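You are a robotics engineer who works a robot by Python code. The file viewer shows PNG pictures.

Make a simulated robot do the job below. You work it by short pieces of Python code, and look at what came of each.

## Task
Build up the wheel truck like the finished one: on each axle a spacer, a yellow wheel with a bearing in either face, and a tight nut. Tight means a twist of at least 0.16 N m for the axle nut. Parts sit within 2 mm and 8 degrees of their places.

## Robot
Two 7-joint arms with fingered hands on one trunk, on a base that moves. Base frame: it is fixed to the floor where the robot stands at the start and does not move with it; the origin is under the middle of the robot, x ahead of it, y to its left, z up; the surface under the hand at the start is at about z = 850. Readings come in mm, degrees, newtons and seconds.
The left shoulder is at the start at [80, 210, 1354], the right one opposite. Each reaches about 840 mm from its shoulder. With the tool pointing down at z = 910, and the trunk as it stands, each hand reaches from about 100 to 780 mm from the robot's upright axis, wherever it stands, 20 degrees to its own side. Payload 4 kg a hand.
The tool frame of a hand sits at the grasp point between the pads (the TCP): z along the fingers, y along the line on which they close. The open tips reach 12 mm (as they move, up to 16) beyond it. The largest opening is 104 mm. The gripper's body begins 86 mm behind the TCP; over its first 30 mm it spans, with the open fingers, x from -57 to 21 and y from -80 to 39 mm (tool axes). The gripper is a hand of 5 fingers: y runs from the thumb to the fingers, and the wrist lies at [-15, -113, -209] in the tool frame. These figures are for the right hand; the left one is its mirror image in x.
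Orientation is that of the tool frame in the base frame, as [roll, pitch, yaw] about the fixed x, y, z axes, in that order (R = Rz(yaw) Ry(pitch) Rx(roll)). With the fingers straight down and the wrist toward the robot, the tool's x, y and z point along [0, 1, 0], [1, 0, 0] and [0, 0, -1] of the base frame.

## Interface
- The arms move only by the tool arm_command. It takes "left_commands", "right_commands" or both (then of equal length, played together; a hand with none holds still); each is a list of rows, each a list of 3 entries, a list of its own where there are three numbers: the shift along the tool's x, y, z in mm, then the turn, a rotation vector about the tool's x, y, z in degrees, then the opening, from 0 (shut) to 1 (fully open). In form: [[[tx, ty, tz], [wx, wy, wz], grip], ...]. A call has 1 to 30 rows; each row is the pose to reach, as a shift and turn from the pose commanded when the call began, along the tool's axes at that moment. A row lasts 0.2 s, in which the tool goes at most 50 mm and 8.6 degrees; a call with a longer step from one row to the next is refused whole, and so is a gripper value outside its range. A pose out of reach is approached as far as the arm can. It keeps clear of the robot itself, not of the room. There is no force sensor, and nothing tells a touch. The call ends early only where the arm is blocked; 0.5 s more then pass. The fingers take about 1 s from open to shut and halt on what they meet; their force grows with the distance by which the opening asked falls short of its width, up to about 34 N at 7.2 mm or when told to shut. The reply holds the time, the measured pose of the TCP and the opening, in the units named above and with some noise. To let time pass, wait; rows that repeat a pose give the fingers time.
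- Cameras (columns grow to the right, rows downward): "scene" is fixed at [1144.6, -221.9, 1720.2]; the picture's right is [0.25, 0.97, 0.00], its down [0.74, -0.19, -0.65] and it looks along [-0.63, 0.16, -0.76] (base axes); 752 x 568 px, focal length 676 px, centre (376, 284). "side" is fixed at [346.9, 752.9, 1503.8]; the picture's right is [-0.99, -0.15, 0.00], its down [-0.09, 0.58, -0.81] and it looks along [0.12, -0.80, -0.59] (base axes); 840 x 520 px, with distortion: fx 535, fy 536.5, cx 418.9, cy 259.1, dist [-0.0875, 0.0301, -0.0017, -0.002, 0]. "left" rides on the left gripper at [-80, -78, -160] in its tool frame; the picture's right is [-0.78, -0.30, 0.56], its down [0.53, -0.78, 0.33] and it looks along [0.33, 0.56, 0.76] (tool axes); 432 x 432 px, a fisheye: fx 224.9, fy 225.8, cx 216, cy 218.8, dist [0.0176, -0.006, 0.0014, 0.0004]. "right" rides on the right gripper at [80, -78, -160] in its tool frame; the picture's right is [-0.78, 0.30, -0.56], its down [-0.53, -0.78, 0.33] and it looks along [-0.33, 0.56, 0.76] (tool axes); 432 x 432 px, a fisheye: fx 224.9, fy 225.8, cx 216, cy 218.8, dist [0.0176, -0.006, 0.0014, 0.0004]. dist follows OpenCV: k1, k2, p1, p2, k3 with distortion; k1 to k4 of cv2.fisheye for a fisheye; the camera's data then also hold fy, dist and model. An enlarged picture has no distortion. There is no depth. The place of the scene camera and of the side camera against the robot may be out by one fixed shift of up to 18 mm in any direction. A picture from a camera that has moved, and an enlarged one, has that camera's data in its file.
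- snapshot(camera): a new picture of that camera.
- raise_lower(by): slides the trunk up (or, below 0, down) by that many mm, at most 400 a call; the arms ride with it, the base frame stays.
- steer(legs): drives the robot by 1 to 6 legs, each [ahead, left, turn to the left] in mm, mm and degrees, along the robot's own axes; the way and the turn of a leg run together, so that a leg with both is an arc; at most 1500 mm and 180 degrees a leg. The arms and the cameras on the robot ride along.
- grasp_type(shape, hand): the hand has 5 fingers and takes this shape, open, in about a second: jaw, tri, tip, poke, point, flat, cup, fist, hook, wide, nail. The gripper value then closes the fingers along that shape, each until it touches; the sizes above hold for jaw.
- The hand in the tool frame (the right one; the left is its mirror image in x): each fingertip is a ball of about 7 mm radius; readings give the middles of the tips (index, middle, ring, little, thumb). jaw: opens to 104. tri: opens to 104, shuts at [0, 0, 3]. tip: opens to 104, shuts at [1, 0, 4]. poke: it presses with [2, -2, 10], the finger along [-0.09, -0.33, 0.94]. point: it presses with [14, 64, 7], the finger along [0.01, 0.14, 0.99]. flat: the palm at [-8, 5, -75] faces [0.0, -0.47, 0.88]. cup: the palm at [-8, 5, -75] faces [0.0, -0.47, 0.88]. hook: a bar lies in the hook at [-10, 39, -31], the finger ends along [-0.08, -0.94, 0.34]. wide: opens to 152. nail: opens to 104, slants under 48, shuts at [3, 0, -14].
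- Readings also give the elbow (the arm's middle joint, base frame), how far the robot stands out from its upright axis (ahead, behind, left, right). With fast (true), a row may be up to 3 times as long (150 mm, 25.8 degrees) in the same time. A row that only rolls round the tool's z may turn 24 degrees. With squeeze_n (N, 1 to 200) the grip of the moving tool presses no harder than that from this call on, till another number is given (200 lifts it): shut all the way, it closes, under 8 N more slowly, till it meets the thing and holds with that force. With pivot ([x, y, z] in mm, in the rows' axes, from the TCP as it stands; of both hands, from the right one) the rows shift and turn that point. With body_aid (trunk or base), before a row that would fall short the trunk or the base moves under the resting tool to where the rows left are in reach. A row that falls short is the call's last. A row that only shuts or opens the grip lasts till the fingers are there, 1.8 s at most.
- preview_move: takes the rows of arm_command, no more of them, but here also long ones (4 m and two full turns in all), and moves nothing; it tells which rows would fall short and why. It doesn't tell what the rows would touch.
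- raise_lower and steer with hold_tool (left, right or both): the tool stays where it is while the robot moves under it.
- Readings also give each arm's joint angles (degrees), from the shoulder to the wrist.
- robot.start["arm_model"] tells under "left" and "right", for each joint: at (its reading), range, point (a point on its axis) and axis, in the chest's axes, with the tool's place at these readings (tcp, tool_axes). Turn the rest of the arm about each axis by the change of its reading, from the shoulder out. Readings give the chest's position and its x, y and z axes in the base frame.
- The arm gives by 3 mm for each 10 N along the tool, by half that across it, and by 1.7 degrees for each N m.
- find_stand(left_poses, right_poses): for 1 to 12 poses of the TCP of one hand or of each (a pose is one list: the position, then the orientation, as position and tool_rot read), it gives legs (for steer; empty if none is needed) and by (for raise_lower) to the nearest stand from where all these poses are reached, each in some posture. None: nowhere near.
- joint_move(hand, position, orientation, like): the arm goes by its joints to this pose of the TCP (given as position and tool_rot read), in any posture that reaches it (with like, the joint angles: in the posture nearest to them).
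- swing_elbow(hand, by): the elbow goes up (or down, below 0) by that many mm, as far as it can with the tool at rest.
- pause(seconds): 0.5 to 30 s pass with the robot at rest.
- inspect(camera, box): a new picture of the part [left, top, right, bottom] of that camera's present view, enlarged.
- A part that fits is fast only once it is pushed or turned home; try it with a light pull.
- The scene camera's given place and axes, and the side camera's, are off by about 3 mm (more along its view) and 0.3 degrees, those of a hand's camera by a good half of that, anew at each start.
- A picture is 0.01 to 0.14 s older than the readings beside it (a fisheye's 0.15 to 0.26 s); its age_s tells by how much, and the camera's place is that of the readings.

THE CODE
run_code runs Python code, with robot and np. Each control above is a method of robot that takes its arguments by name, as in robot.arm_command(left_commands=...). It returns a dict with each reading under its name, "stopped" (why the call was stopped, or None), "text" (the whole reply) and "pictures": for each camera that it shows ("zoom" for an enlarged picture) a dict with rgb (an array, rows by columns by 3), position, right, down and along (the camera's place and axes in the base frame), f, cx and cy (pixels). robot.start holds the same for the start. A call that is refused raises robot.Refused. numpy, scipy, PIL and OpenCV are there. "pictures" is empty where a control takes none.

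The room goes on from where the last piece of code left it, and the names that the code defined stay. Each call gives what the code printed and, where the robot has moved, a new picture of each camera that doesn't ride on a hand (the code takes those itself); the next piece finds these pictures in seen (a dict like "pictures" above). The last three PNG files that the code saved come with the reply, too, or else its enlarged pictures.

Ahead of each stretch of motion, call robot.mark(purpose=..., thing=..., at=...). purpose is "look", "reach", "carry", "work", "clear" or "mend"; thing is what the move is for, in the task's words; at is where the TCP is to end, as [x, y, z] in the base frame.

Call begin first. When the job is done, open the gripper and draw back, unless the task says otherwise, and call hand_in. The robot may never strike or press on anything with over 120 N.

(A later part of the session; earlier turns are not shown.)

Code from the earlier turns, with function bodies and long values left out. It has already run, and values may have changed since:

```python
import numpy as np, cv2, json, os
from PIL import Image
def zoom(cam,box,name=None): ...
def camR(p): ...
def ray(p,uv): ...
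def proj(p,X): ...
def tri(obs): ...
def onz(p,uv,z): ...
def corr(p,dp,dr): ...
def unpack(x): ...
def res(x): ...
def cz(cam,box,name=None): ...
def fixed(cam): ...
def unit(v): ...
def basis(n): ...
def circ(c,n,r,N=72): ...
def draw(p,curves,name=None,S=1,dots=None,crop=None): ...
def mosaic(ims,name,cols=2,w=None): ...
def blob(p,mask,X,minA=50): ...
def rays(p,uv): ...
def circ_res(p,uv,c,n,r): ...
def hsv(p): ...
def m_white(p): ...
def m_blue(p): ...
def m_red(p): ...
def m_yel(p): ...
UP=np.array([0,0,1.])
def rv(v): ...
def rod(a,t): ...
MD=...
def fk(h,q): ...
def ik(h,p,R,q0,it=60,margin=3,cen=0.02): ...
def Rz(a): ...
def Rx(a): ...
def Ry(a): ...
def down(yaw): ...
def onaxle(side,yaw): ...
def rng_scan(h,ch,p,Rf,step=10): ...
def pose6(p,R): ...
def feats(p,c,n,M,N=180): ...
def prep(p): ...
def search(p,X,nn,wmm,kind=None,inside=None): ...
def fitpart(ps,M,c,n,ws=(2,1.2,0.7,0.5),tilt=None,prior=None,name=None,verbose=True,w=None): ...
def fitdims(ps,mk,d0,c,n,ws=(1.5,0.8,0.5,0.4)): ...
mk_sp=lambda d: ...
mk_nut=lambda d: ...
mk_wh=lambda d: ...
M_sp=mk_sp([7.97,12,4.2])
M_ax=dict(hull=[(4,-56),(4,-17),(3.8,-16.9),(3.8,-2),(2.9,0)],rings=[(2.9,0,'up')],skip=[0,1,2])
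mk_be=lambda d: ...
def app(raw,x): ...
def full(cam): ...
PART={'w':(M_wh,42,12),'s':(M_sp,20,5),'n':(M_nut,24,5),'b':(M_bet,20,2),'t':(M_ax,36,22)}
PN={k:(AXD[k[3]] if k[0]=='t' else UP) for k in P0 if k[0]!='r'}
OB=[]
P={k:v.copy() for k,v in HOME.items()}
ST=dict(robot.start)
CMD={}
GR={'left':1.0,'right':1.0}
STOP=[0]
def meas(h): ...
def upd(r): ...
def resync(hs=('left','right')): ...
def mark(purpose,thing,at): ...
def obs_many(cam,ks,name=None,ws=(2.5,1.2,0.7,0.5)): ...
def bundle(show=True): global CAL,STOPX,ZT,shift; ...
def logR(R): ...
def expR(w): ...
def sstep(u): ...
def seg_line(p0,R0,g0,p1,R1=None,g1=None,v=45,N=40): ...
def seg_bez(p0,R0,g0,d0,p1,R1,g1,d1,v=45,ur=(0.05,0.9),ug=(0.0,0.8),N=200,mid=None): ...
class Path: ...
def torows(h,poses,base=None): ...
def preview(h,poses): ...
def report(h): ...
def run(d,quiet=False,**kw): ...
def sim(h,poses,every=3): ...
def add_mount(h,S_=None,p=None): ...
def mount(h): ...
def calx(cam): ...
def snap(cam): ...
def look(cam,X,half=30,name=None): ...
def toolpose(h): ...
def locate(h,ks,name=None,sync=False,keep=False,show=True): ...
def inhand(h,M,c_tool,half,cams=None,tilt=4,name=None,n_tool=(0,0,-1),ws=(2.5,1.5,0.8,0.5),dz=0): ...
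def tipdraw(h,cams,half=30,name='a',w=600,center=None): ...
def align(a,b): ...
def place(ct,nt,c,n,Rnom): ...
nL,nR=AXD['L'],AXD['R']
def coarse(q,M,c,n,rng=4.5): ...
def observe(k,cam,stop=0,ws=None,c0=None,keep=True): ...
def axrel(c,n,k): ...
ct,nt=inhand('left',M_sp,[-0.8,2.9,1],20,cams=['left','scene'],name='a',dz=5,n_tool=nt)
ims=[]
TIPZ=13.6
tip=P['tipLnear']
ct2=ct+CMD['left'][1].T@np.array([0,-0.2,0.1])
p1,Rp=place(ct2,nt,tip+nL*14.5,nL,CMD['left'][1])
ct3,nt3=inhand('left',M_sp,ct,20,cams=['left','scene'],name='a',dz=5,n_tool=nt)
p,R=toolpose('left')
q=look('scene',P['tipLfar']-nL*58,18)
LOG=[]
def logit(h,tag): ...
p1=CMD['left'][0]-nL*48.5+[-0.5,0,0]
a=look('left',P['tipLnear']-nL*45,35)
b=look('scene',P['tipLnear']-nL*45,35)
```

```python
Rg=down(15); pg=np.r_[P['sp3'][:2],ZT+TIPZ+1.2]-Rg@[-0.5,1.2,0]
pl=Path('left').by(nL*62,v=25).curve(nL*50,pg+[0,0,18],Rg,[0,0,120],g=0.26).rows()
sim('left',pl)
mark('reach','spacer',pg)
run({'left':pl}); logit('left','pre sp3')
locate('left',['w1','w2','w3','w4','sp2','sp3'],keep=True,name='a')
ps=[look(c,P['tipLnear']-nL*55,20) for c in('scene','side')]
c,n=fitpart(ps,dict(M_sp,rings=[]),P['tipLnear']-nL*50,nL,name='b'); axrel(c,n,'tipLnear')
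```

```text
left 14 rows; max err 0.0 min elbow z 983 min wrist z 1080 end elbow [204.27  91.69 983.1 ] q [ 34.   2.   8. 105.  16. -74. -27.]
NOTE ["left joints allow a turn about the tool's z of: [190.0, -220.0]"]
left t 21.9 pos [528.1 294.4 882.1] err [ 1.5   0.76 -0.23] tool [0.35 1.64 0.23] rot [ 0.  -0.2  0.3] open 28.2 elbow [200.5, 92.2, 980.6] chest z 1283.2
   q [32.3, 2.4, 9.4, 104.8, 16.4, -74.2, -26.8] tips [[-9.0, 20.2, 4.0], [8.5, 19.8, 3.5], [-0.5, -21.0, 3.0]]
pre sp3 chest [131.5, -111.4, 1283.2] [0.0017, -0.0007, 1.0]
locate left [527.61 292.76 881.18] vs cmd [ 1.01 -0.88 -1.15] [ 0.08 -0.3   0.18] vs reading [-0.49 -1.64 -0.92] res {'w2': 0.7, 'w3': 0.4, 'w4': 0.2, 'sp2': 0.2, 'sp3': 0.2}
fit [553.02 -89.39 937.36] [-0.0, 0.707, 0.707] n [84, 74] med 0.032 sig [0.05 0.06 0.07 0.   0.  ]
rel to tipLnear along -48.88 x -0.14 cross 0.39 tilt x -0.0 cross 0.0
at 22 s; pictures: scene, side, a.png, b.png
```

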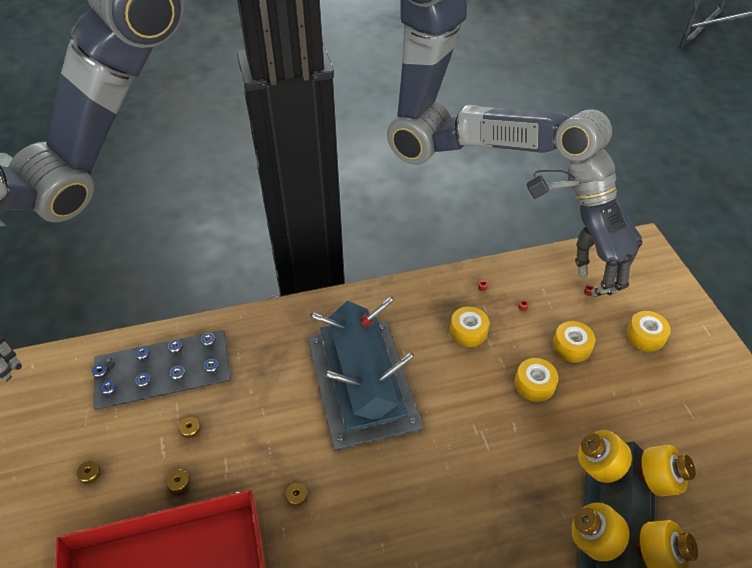

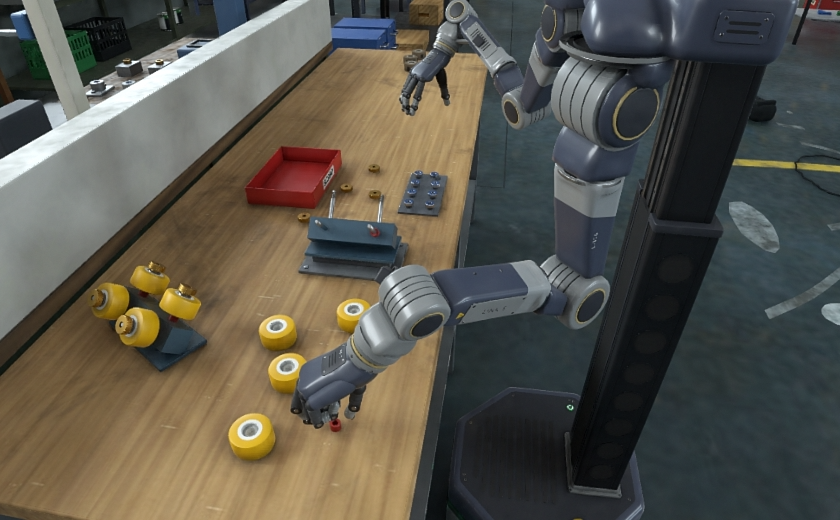

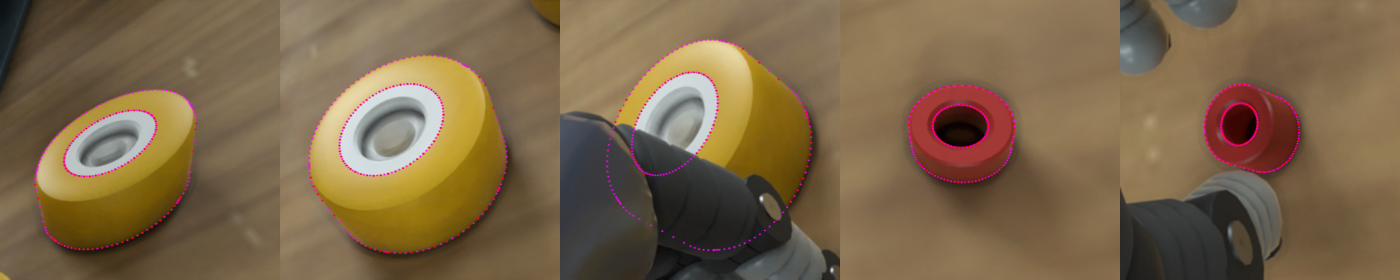

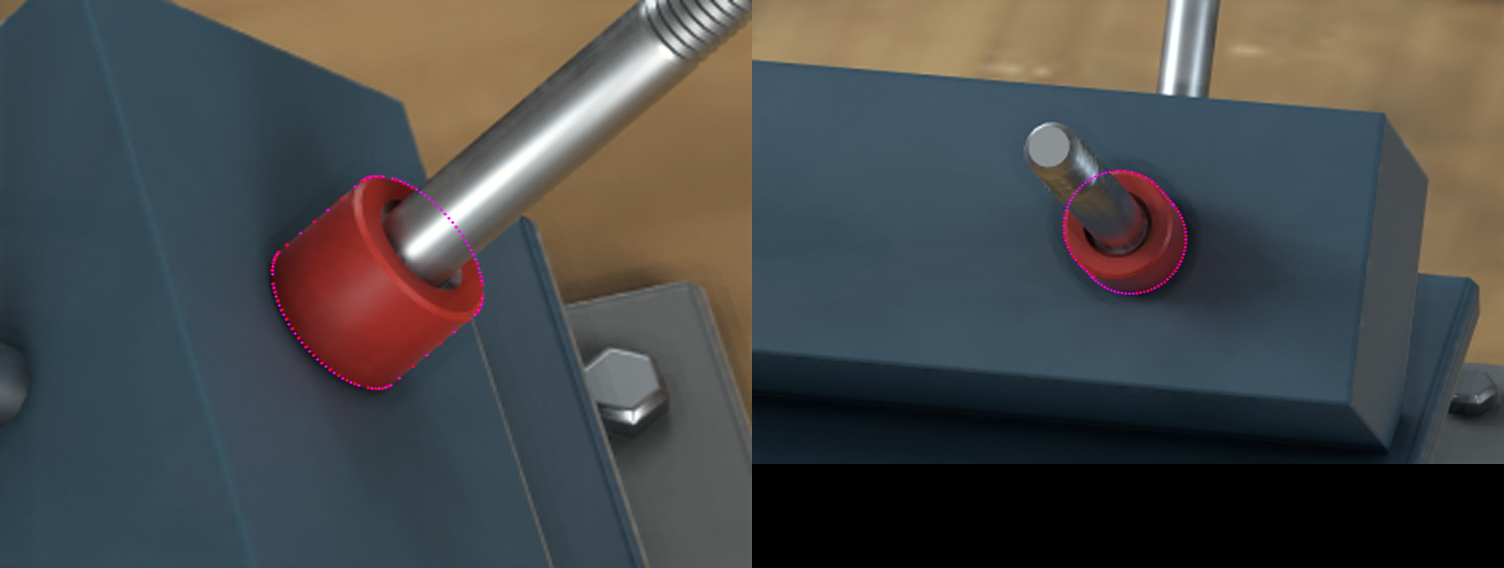

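```python
CMD['left']=toolpose('left')
mark('reach','spacer',pg)
run({'left':Path('left').curve([0,0,-3],pg,Rg,[0,0,8],v=10).rows()+[(pg,Rg,GR['left']),(pg,Rg,0.0)]},squeeze_n=14); logit('left','grip sp3')
locate('left',['w2','w3','sp2'],keep=True)
p,R=toolpose('left')
def inhand(h,M,c_tool,half,cams=None,tilt=4,name=None,n_tool=(0,0,-1),ws=(1.2,0.8,0.5),dz=0,sz=0.5,rng=3.5):
    p,R=toolpose(h); c0=p+R@np.array(c_tool,float); n0=R@unit(n_tool)
    ps=[look(c,c0-n0*dz,half) for c in (cams or [h])]; ps=[q for q in ps if q is not None]
    c1=coarse(ps[0],M,c0,n0,rng); o=ps[0]['position']; c1=o+(c1-o)*((c0-o)@n0)/((c1-o)@n0)
    c,n=fitpart(ps,M,c1,n0,tilt=tilt,name=name,ws=ws,prior=lambda c:np.r_[(c-c0)/5,((c-c0)@n0)/sz])
    ct,nt=R.T@(c-p),R.T@n; print('in hand',ct,np.round(nt,3).tolist(),'tilt %.1f'%np.degrees(np.arccos(min(1,abs(nt[2])))))
    return ct,nt
ct,nt=inhand('left',M_sp,R.T@(P['sp3']-p),20,name='a',dz=5,cams=['left','scene'])
print('moved by',fitpart.c-P['sp3'])
```

```text
NOTE ["left joints allow a turn about the tool's z of: [190.0, -210.0]"]
left t 23.9 pos [528.4 293.  865.5] err [ 1.8  -0.64  1.17] tool [-1.09  1.57 -1.17] rot [-0.1  0.3 -0.2] open 8.4 elbow [195.5, 89.8, 985.1] chest z 1283.2
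   q [31.9, 1.0, 9.2, 103.0, 16.0, -70.4, -26.9] tips [[-9.2, 10.5, 3.8], [9.1, 10.0, 4.9], [0.9, -12.5, 3.3]]
grip sp3 chest [131.5, -111.4, 1283.2] [0.0016, -0.0007, 1.0]
locate left [527.59 293.93 865.24] vs cmd [0.98 0.28 0.91] [-0.1   0.29 -0.32] vs reading [-0.81  0.93 -0.26] res {'w2': 0.2, 'w3': 0.6, 'sp2': 0.5}
fit [527.27 292.66 861.39] [-0.0, 0.001, 1.0] n [164, 122] med 0.050 sig [0.05 0.08 0.09 0.75 0.62]
in hand [-1.16 -0.65  3.84] [0.006, 0.002, -1.0] tilt 0.4
moved by [-0.62 -0.82 -0.14]
at 24 s; pictures: scene, side, a.png
```

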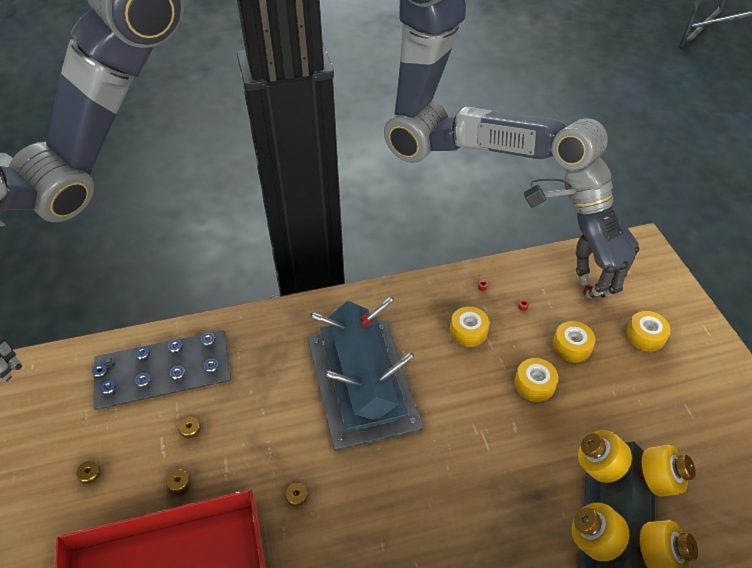

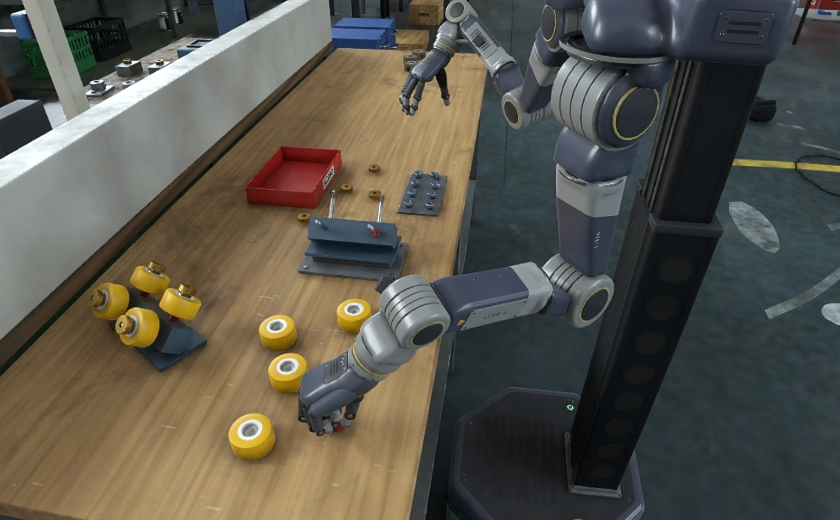

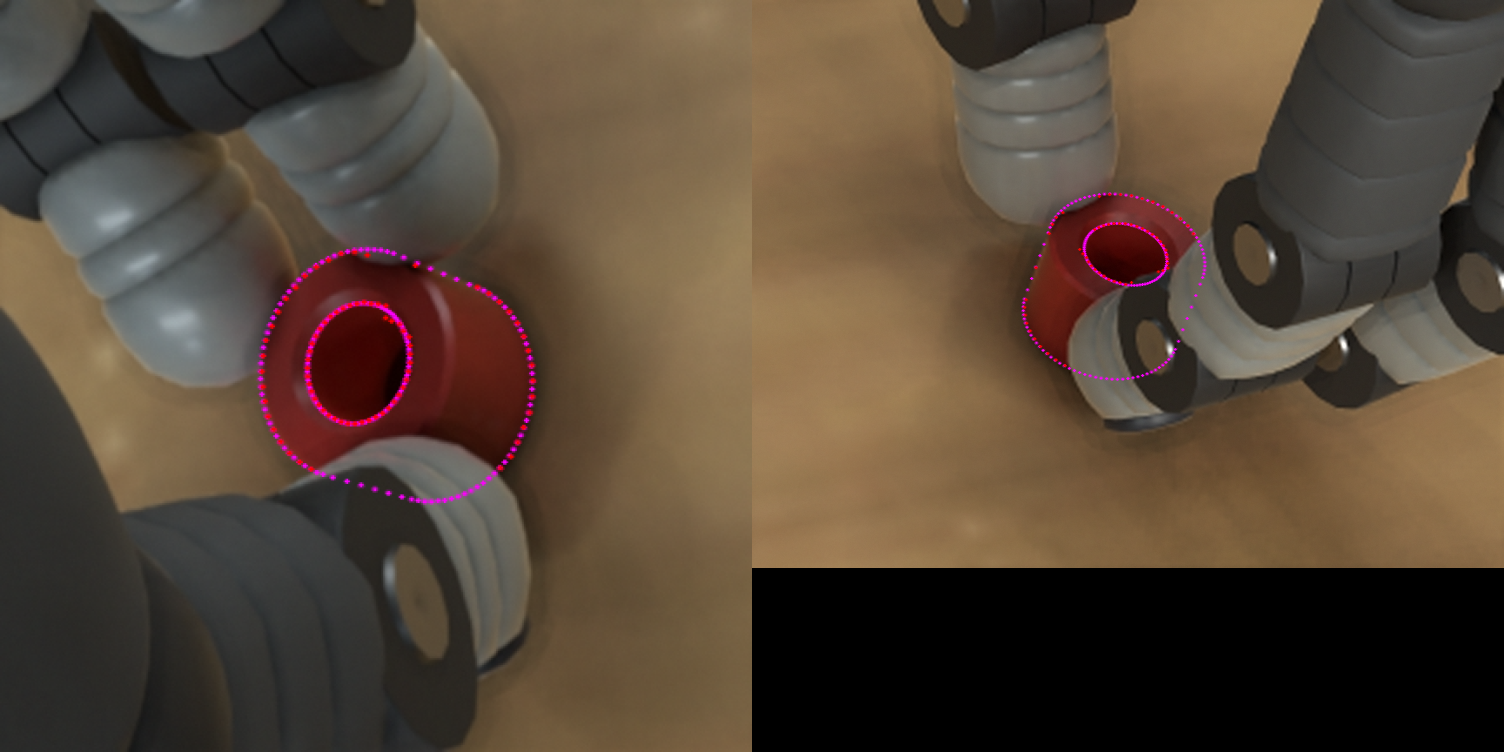

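```python
tip=P['tipLfar']
pp,Rp=place(ct,nt,tip+nL*17,nL,onaxle('L',0))
pl=Path('left').by([0,0,12],v=14).curve([0,0,90],pp+nL*10,Rp,nL*70).line(pp,v=10).rows()
sim('left',pl)
mark('carry','spacer',pp-nL*64)
run({'left':pl}); logit('left','pre Lfar')
f=snap('left'); Image.fromarray(f['rgb']).resize((600,600)).save('c.png')
locate('left',['tipRfar','n1','n2','n3','n4','b1','b2'],name='b',keep=True)
ct,nt=inhand('left',M_sp,ct,20,cams=['left','scene'],name='a',dz=5,n_tool=nt)
p,R=toolpose('left'); axrel(p+R@ct,R@nt,'tipLfar')
```

```text
left 14 rows; max err 0.0 min elbow z 983 min wrist z 1084 end elbow [270.95 114.88 989.93] q [ 12.  16. -10.  97.  40. -71.  16.]
NOTE ["left joints allow a turn about the tool's z of: [170.0, -80.0]"]
left t 27.2 pos [653.8 -38.4 983.6] err [ 0.04  1.16 -2.54] tool [2.6  0.03 1.02] rot [0.08 0.44 0.07] open 0.0 elbow [268.7, 112.9, 988.6] chest z 1284.4
   q [7.2, 15.8, -5.0, 97.0, 39.2, -71.4, 14.9] tips [[-10.1, 4.2, 3.4], [9.2, 0.8, 1.9], [-0.4, -1.8, 1.8]]
pre Lfar chest [131.0, -112.3, 1284.4] [0.0021, -0.0011, 1.0]
locate left [655.12 -39.38 984.16] vs cmd [ 1.35  0.18 -1.99] [0.03 0.41 0.14] vs reading [ 1.32 -0.98  0.56] res {'tipRfar': 16.9, 'n1': 3.1, 'n2': 0.2, 'n3': 0.3, 'n4': 1.2, 'b1': 0.8, 'b2': 0.7}
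fit [653.85 -43.53 983.34] [0.004, 0.74, 0.672] n [62, 34] med 0.110 sig [0.12 0.07 0.17 1.96 1.59]
in hand [-2.41 -1.26  3.48] [0.061, 0.005, -0.998] tilt 3.5
rel to tipLfar along 16.06 x 0.73 cross 0.31 tilt x 0.2 cross 2.7
at 27 s; pictures: scene, side, c.png, b.png, a.png
```

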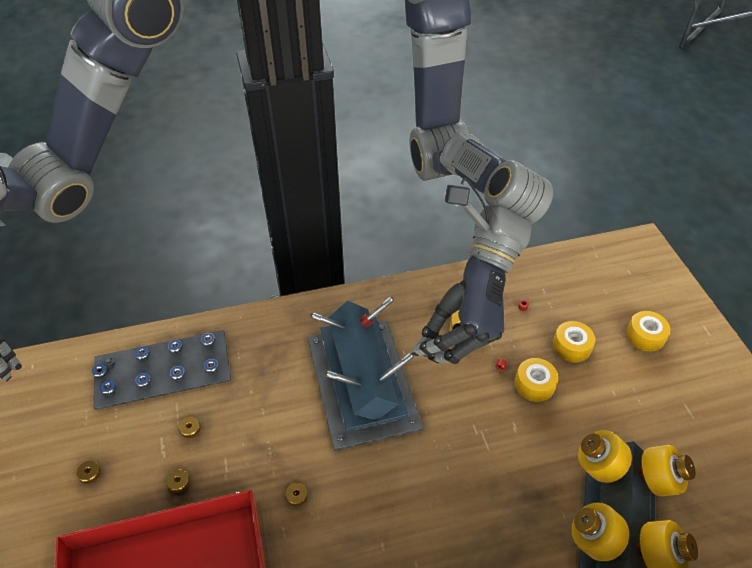

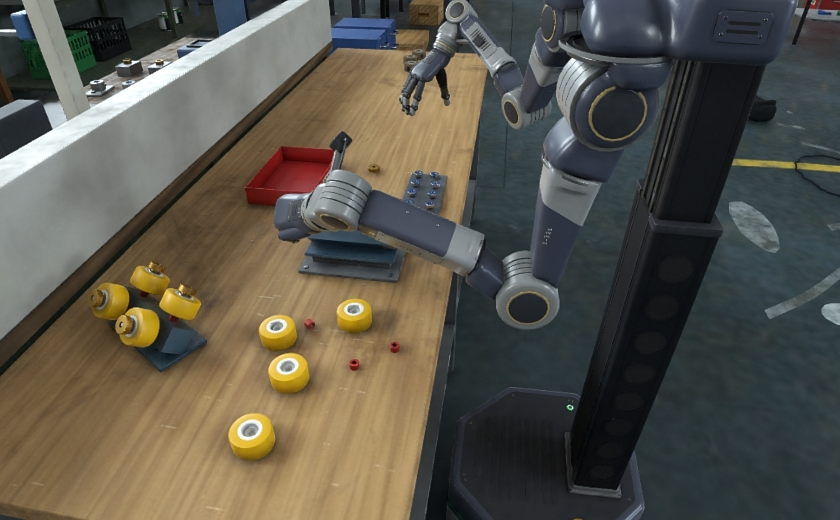

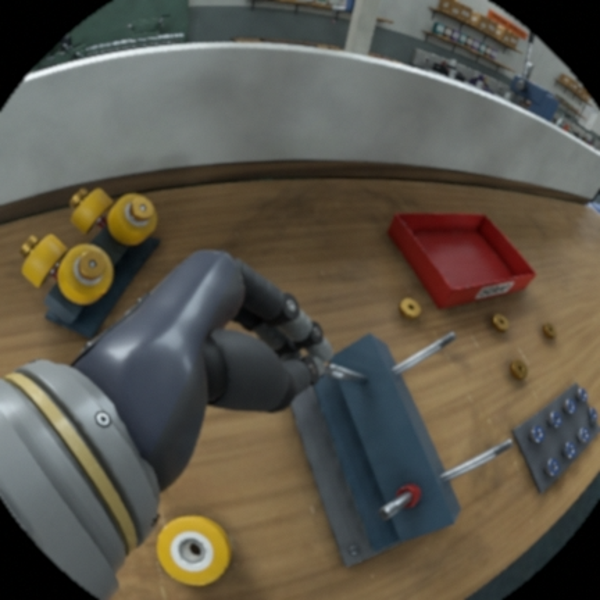

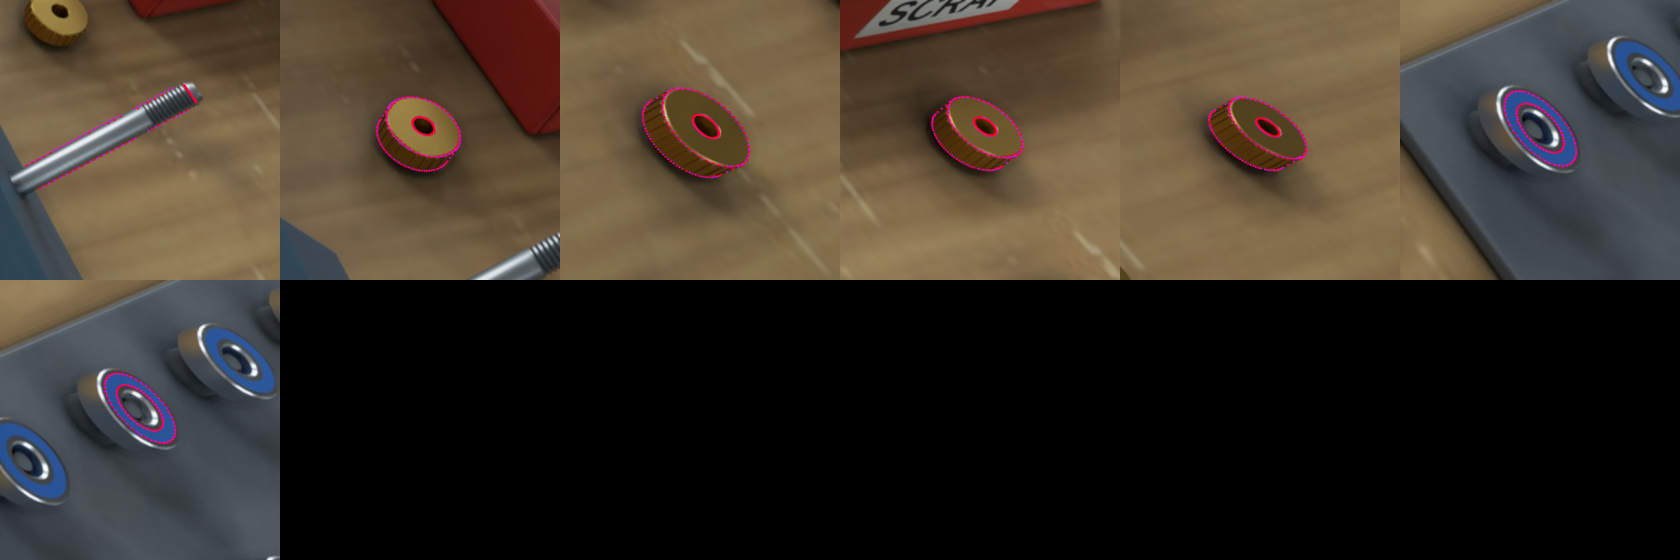

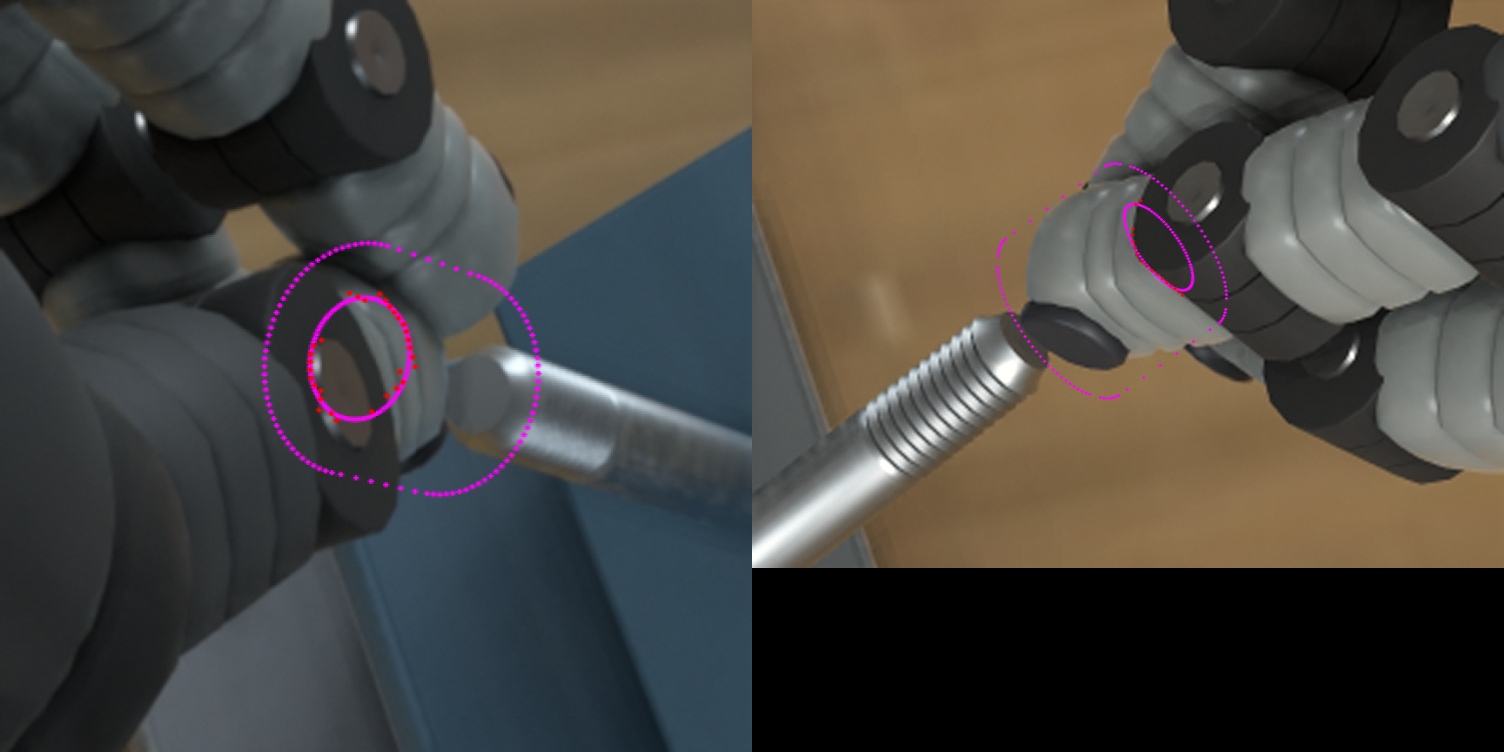

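```python
X,e=tri([(full('scene'),(501,364)),(full('side'),(309,324))]); print(X,e)
ps=[look(c,X,25) for c in('scene','side')]; mosaic([q['rgb'] for q in ps],'a',w=752)
SPX=X
```

```text
[630.73  96.91 858.69] [0.85 0.85]
at 27 s; pictures: a.png
```

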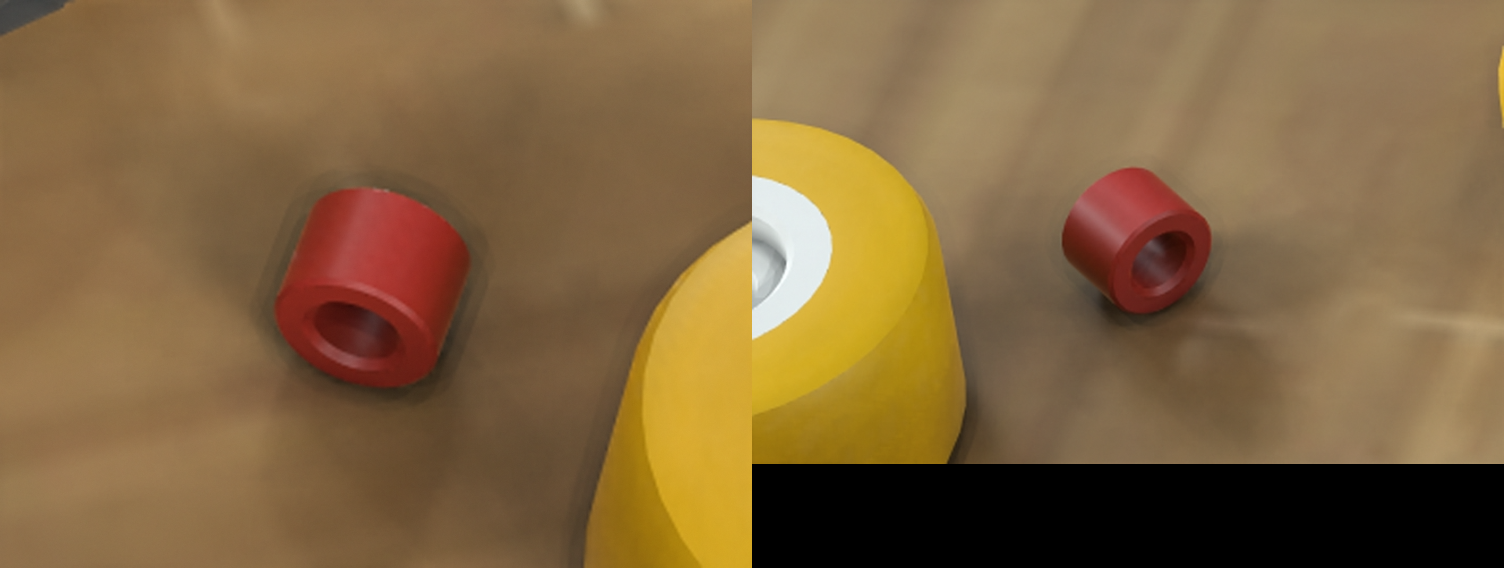

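```python
for k in['w1','w2','w3','w4','sp1','sp2']:
    M,half,dz=PART[k[0]]; c,n=fitpart([look(c,P[k]-UP*dz,half) for c in('scene','side')],M,P[k],UP,verbose=False); print(k,c-P[k])
n0=unit([0.8,-0.6,0]); c,n=fitpart(ps,dict(M_sp,rings=[]),SPX+n0*6-[0,0,1],n0,tilt=15,name='b',ws=(3,2,1,0.5)); SPC,SPN=c-n*6,n; print(SPC,SPN)
bundle(); locate('left',['n2','n3','n4','b1','b2','w1'])
tipdraw('left',['left','scene','right'],25,w=640)
```

```text
w1 [0.07 0.07 0.03]
w2 [ 0.01  0.03 -0.04]
w3 [0.   0.02 0.03]
w4 [ 0.01  0.   -0.01]
sp1 [ 0.31 -1.34 -1.39]
sp2 [-0.02 -0.   -0.03]
fit [635.35  93.12 857.56] [0.788, -0.615, -0.003] n [101, 87] med 0.024 sig [0.07 0.09 0.12 0.86 1.1 ]
[630.62  96.81 857.58] [ 0.79 -0.62 -0.  ]
table 849.99 rms 0.35 sig [0.71 0.46 0.6 ] moved [ 0.32 -0.32  0.44]
scene [-9.58 -2.48  3.15  0.02  0.   -0.19]
side [12.34  2.03  8.82 -0.    0.1   0.02]
right [ 1.19  0.9  -1.16  0.06  0.09  0.08]
left [-0.96 -2.23 -2.43 -0.14  0.18  0.01]
('left', 0) [ 0.03 -0.41 -0.21  0.02  0.   -0.11]
('left', 3) [-0.34 -0.56  0.63 -0.04 -0.05  0.01]
('left', 4) [ 0.23 -0.47 -0.09 -0.11 -0.01 -0.02]
('left', 7) [-0.3  -0.01 -0.98 -0.01  0.13  0.04]
('left', 8) [-0.64 -1.81 -0.47 -0.    0.01  0.11]
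('left', 11) [ 1.33  0.75  0.21  0.07 -0.05  0.16]
('left', 12) [-0.23  0.73  0.38 -0.    0.02 -0.07]
('left', 13) [ 0.09  0.76  0.22  0.03  0.02 -0.07]
('right', 0) [ 0.56 -0.29 -0.21 -0.04 -0.02  0.  ]
('right', 3) [ 0.34  0.25  0.08  0.03 -0.01  0.  ]
('right', 4) [-0.67  0.26  0.06  0.02  0.06  0.01]
locate left [654.85 -39.42 983.64] vs cmd [ 1.08  0.14 -2.5 ] [-0.01  0.3   0.13] vs reading [ 1.05 -1.02  0.04] res {'n2': 0.3, 'n3': 0.3, 'n4': 0.4, 'b1': 0.4, 'b2': 0.5, 'w1': 0.2}
at 27 s; pictures: b.png, a.png
```

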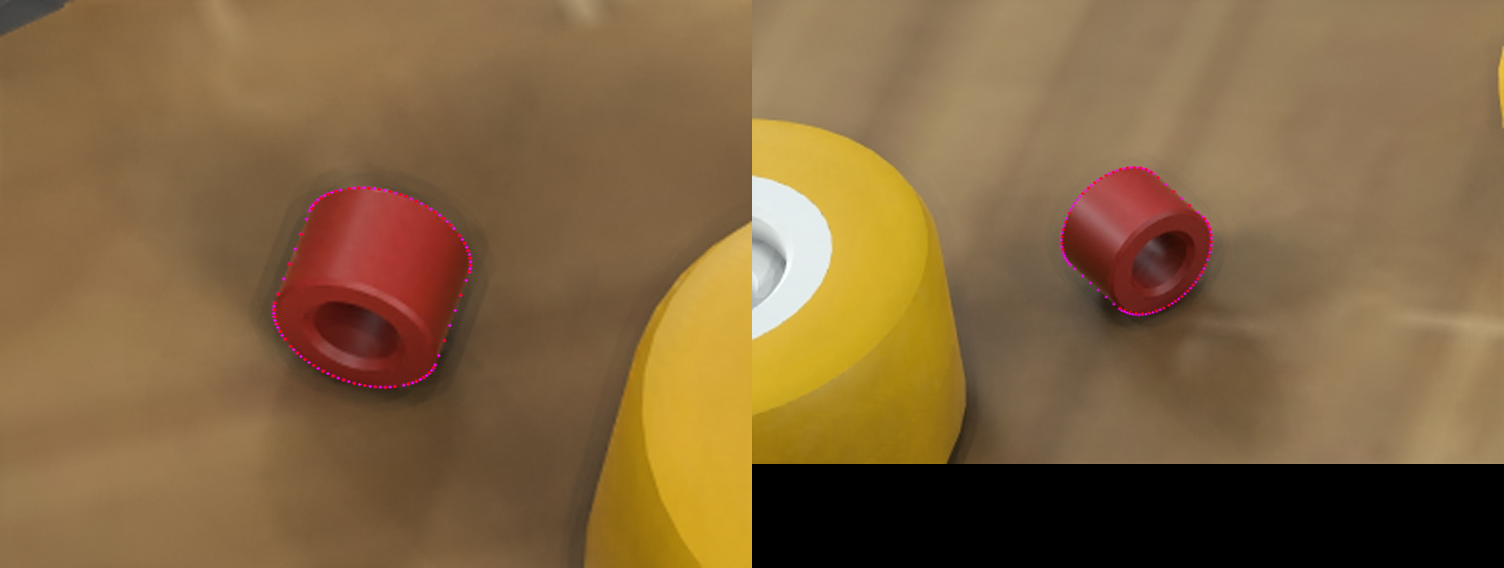

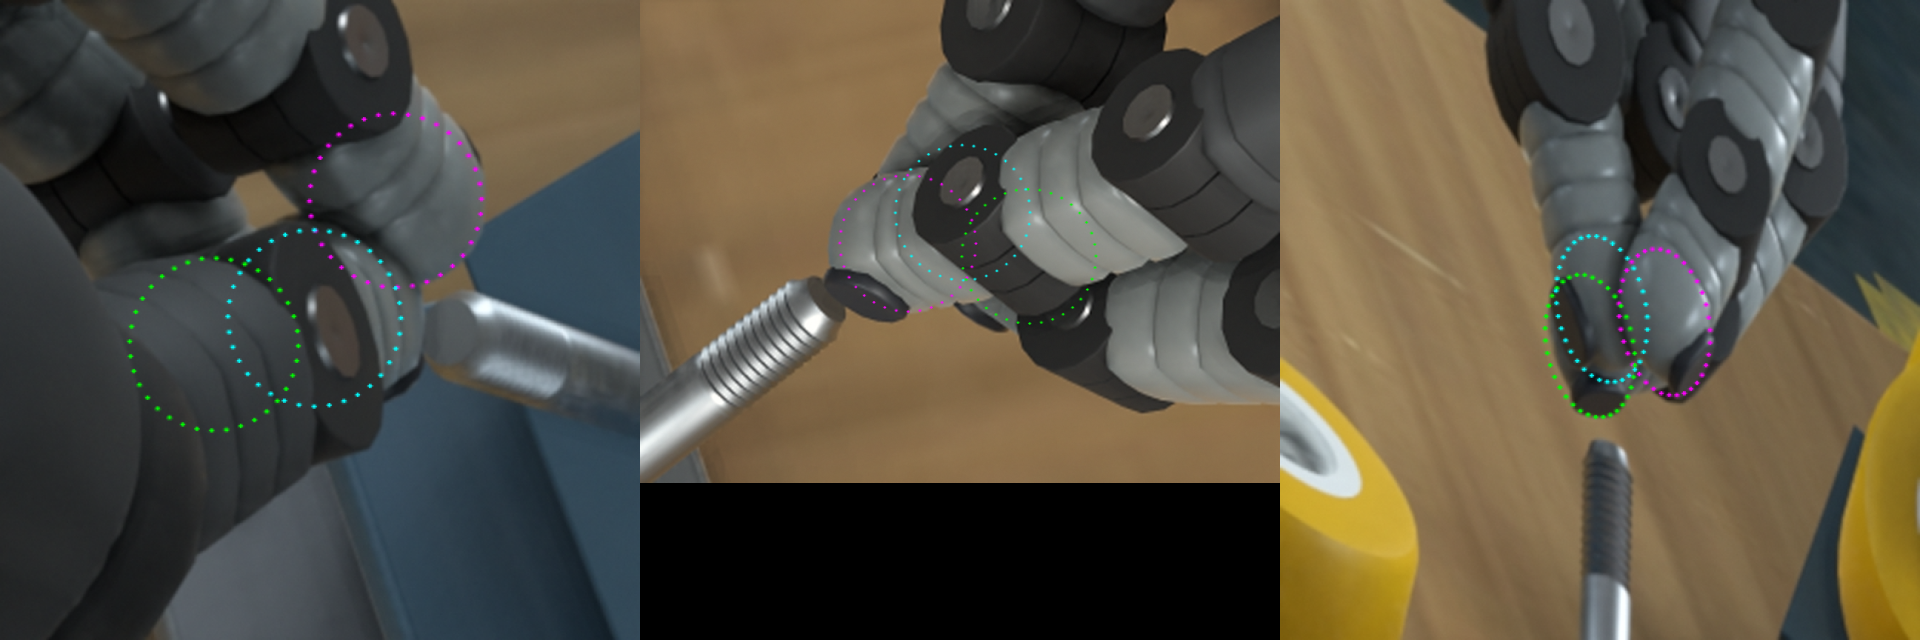

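```python
SPC=SPC+[0.32,-0.32,0.44]; TIPZ=13.1
AXN=['tipLnear','tipLfar','tipRnear','tipRfar']
ONAX={k:set() for k in AXN}; ONAX['tipLnear'].add('sp'); GONE={'sp3','sp4'}
def sd_cyl(X,c,n,r,h0,h1):
    d=X-c; a=d@n; rr=np.linalg.norm(d-np.outer(a,n),axis=1); u=rr-r; v=np.maximum(h0-a,a-h1)
    return np.hypot(np.maximum(u,0),np.maximum(v,0))+np.minimum(np.maximum(u,v),0)
def sd_box(X,c,R,hs):
    q=abs((X-c)@R)-hs; return np.linalg.norm(np.maximum(q,0),axis=1)+np.minimum(q.max(1),0)
TRAY=[onz(full('scene'),uv,ZT+38) for uv in((252,491),(57,538))]; print(TRAY)
def obstacles(X):
    o={'table':sd_box(X,np.array([760,-500,ZT-50]),np.eye(3),[350,980,50])}
    mid=np.mean([P[k] for k in AXN],0); cz_=mid[2]-abs(P['tipLnear'][1]-mid[1])
    o['block']=sd_box(X,np.array([mid[0],mid[1],cz_]),Rx(45),[85,22,22]); o['truckbase']=sd_box(X,np.array([mid[0],mid[1],ZT+20]),np.eye(3),[92,50,20])
    for k in AXN:
        o[k]=sd_cyl(X,P[k],PN[k],4,-61,0)
        if 'wh' in ONAX[k]: o[k+'_wheel']=sd_cyl(X,P[k],PN[k],30,-48,-14)
        if 'nut' in ONAX[k]: o[k+'_nut']=sd_cyl(X,P[k],PN[k],15,-14,2)
    for k in P:
        if k in GONE or k[0]=='t': continue
        r,hh={'w':(30,32),'s':(8,12),'n':(15,14),'b':(11,7)}[k[0]]; o[k]=sd_cyl(X,P[k],UP,r,-hh,0)
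    if 'spx' not in GONE: o['spx']=np.linalg.norm(X-SPC,axis=1)-10
    a,b=TRAY; e=unit(b-a); f_=np.cross(UP,e); f_*=np.sign(f_[0])
    o['tray']=sd_box(X,(a+b)/2+f_*80-[0,0,19],np.c_[e,f_,UP],[np.linalg.norm(b-a)/2+2,82,19])
    o['model']=sd_box(X,np.array([825,185,ZT+55]),Rz(-25),[95,95,55])
    return o
def handballs(h,g,w=None):
    y=max(g*104,w or 0)/2+7; B=[(0,-y,3,9.5),(-9,y,4,9),(9,y,4,9),(-9,y+14,-12,9),(9,y+14,-12,9),(-9,y*.6+32,-36,10),(9,y*.6+32,-36,10),(0,-y*.85-12,-22,11),(-3,-y*.5-25,-50,15),(-5,-45,-90,24),
      (26,-7,-53,8),(37,-8,-58,8),(28,12,-45,9),(42,10,-48,9),(28,35,-45,10),(45,30,-48,10),(0,35,-65,18),(15,5,-95,36),(15,-45,-125,42),(15,-75,-160,42),(15,-113,-209,58),(-80,-78,-165,26)]
    B=np.array(B,float)
    if h=='right': B[:,0]*=-1
    return B
def check(h,poses,held=None,w=None,ignore=(),lim=15,preview_=False):
    q=np.array(ST[h+'_joint angles']); ch=np.array(ST['chest position']); worst={}; emax=0; o='right' if h=='left' else 'left'
    def arm(h,p,R,g,q,w=None):
        B=handballs(h,g,w); X=p+B[:,:3]@R.T; _,_,Ps,_=fk(h,q); u=np.linspace(0,1,6)[:,None]
        return np.vstack([X,ch+Ps[3]+(Ps[5]-Ps[3])*u,ch+Ps[1]+(Ps[3]-Ps[1])*u]),np.r_[B[:,3],np.full(12,55)]
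    XO,rO=arm(o,*CMD[o],GR[o],np.array(ST[o+'_joint angles']))
    prev=(*CMD[h],GR[h]); mq=0
    for i,(p,R,g) in enumerate(poses):
        q,e,Ps=ik(h,p-ch,R,q); emax=max(emax,e); rg=MD[h]['rng']; mq=max(mq,(abs(q-rg.mean(1))/(np.diff(rg)[:,0]/2)).max())
        for pp,RR in(((p+prev[0])/2,R),(p,R)):
            X,r=arm(h,pp,RR,g,q,w)
            if held is not None:
                c,n,rad,hh=held; E=np.vstack([circ(np.array(c)-np.array(n)*z,n,rad,12) for z in(0,hh)]); X=np.vstack([X,pp+E@RR.T]); r=np.r_[r,np.zeros(len(E))]
            ob={k:d-r for k,d in obstacles(X).items()}; ob['other arm']=(np.linalg.norm(X[:,None]-XO[None],axis=2)-rO).min(1)-r
            for k,d in ob.items():
                if k not in ignore and d.min()<worst.get(k,(lim,))[0]: worst[k]=(round(float(d.min()),1),i,int(d.argmin()))
        prev=(p,R,g)
    print(h,len(poses),'rows; ik err %.1f'%emax,'joint use %.2f'%mq,'end q',q.round(0),'elbow',(Ps[3]+ch).round(0),'| near (mm,row,ball):',worst)
Rg=down(-45); pg=P['b5']-UP*3.5-Rg@[-0.4,0.6,3.6]
pl=Path('left').by(nL*6,v=10).curve(nL*50+[0,0,30],pg+[0,0,20],Rg,[0,0,190],g=0.35,ur=(0.05,0.85)).rows()
check('left',pl); print(pg)
```

```text
[array([ 748.81, -294.98,  887.99]), array([ 748.3 , -534.41,  887.99])]
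left 15 rows; ik err 0.0 joint use 0.76 end q [-27.  31. -49.  81.   4. -70.  32.] elbow [ 345.   46. 1022.] | near (mm,row,ball): {'tipLfar': (13.0, 0, 0), 'b1': (14.4, 14, 2), 'b5': (13.0, 14, 1)}
[ 478.4  -328.21  871.19]
at 27 s; pictures: none, as the robot has not moved
```

```python
mark('reach','bearing',pg)
run({'left':pl}); logit('left','pre b5')
f=snap('left'); Image.fromarray(f['rgb']).resize((600,600)).save('c.png')
locate('left',['b1','b2','b5','b6','b7','n2','n3'],name='b',keep=True)
tipdraw('left',['left','scene','right','side'],35,w=480)
```

```text
NOTE ["left joints allow a turn about the tool's z of: [120.0, -110.0]"]
left t 30.7 pos [ 480.7 -327.5  888.6] err [ 2.3   0.71 -2.59] tool [2.12 1.15 2.58] rot [ 0.5  0.2 -0.2] open 35.8 elbow [328.6, 38.6, 1015.1] chest z 1284.6
   q [-32.8, 29.2, -39.0, 80.1, 1.3, -70.3, 28.3] tips [[-9.3, 25.2, 3.8], [7.8, 26.0, 4.0], [-0.1, -25.9, 3.2]]
pre b5 chest [131.5, -112.2, 1284.6] [0.0019, -0.0018, 1.0]
locate left [ 481.96 -328.    888.42] vs cmd [ 3.56  0.21 -2.76] [ 0.65  0.1  -0.05] vs reading [ 1.26 -0.5  -0.18] res {'b1': 1.5, 'b2': 1.9, 'b5': 0.7, 'b6': 0.2, 'b7': 0.8, 'n2': 38.9, 'n3': 3.7}
at 31 s; pictures: scene, side, c.png, b.png, a.png
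```

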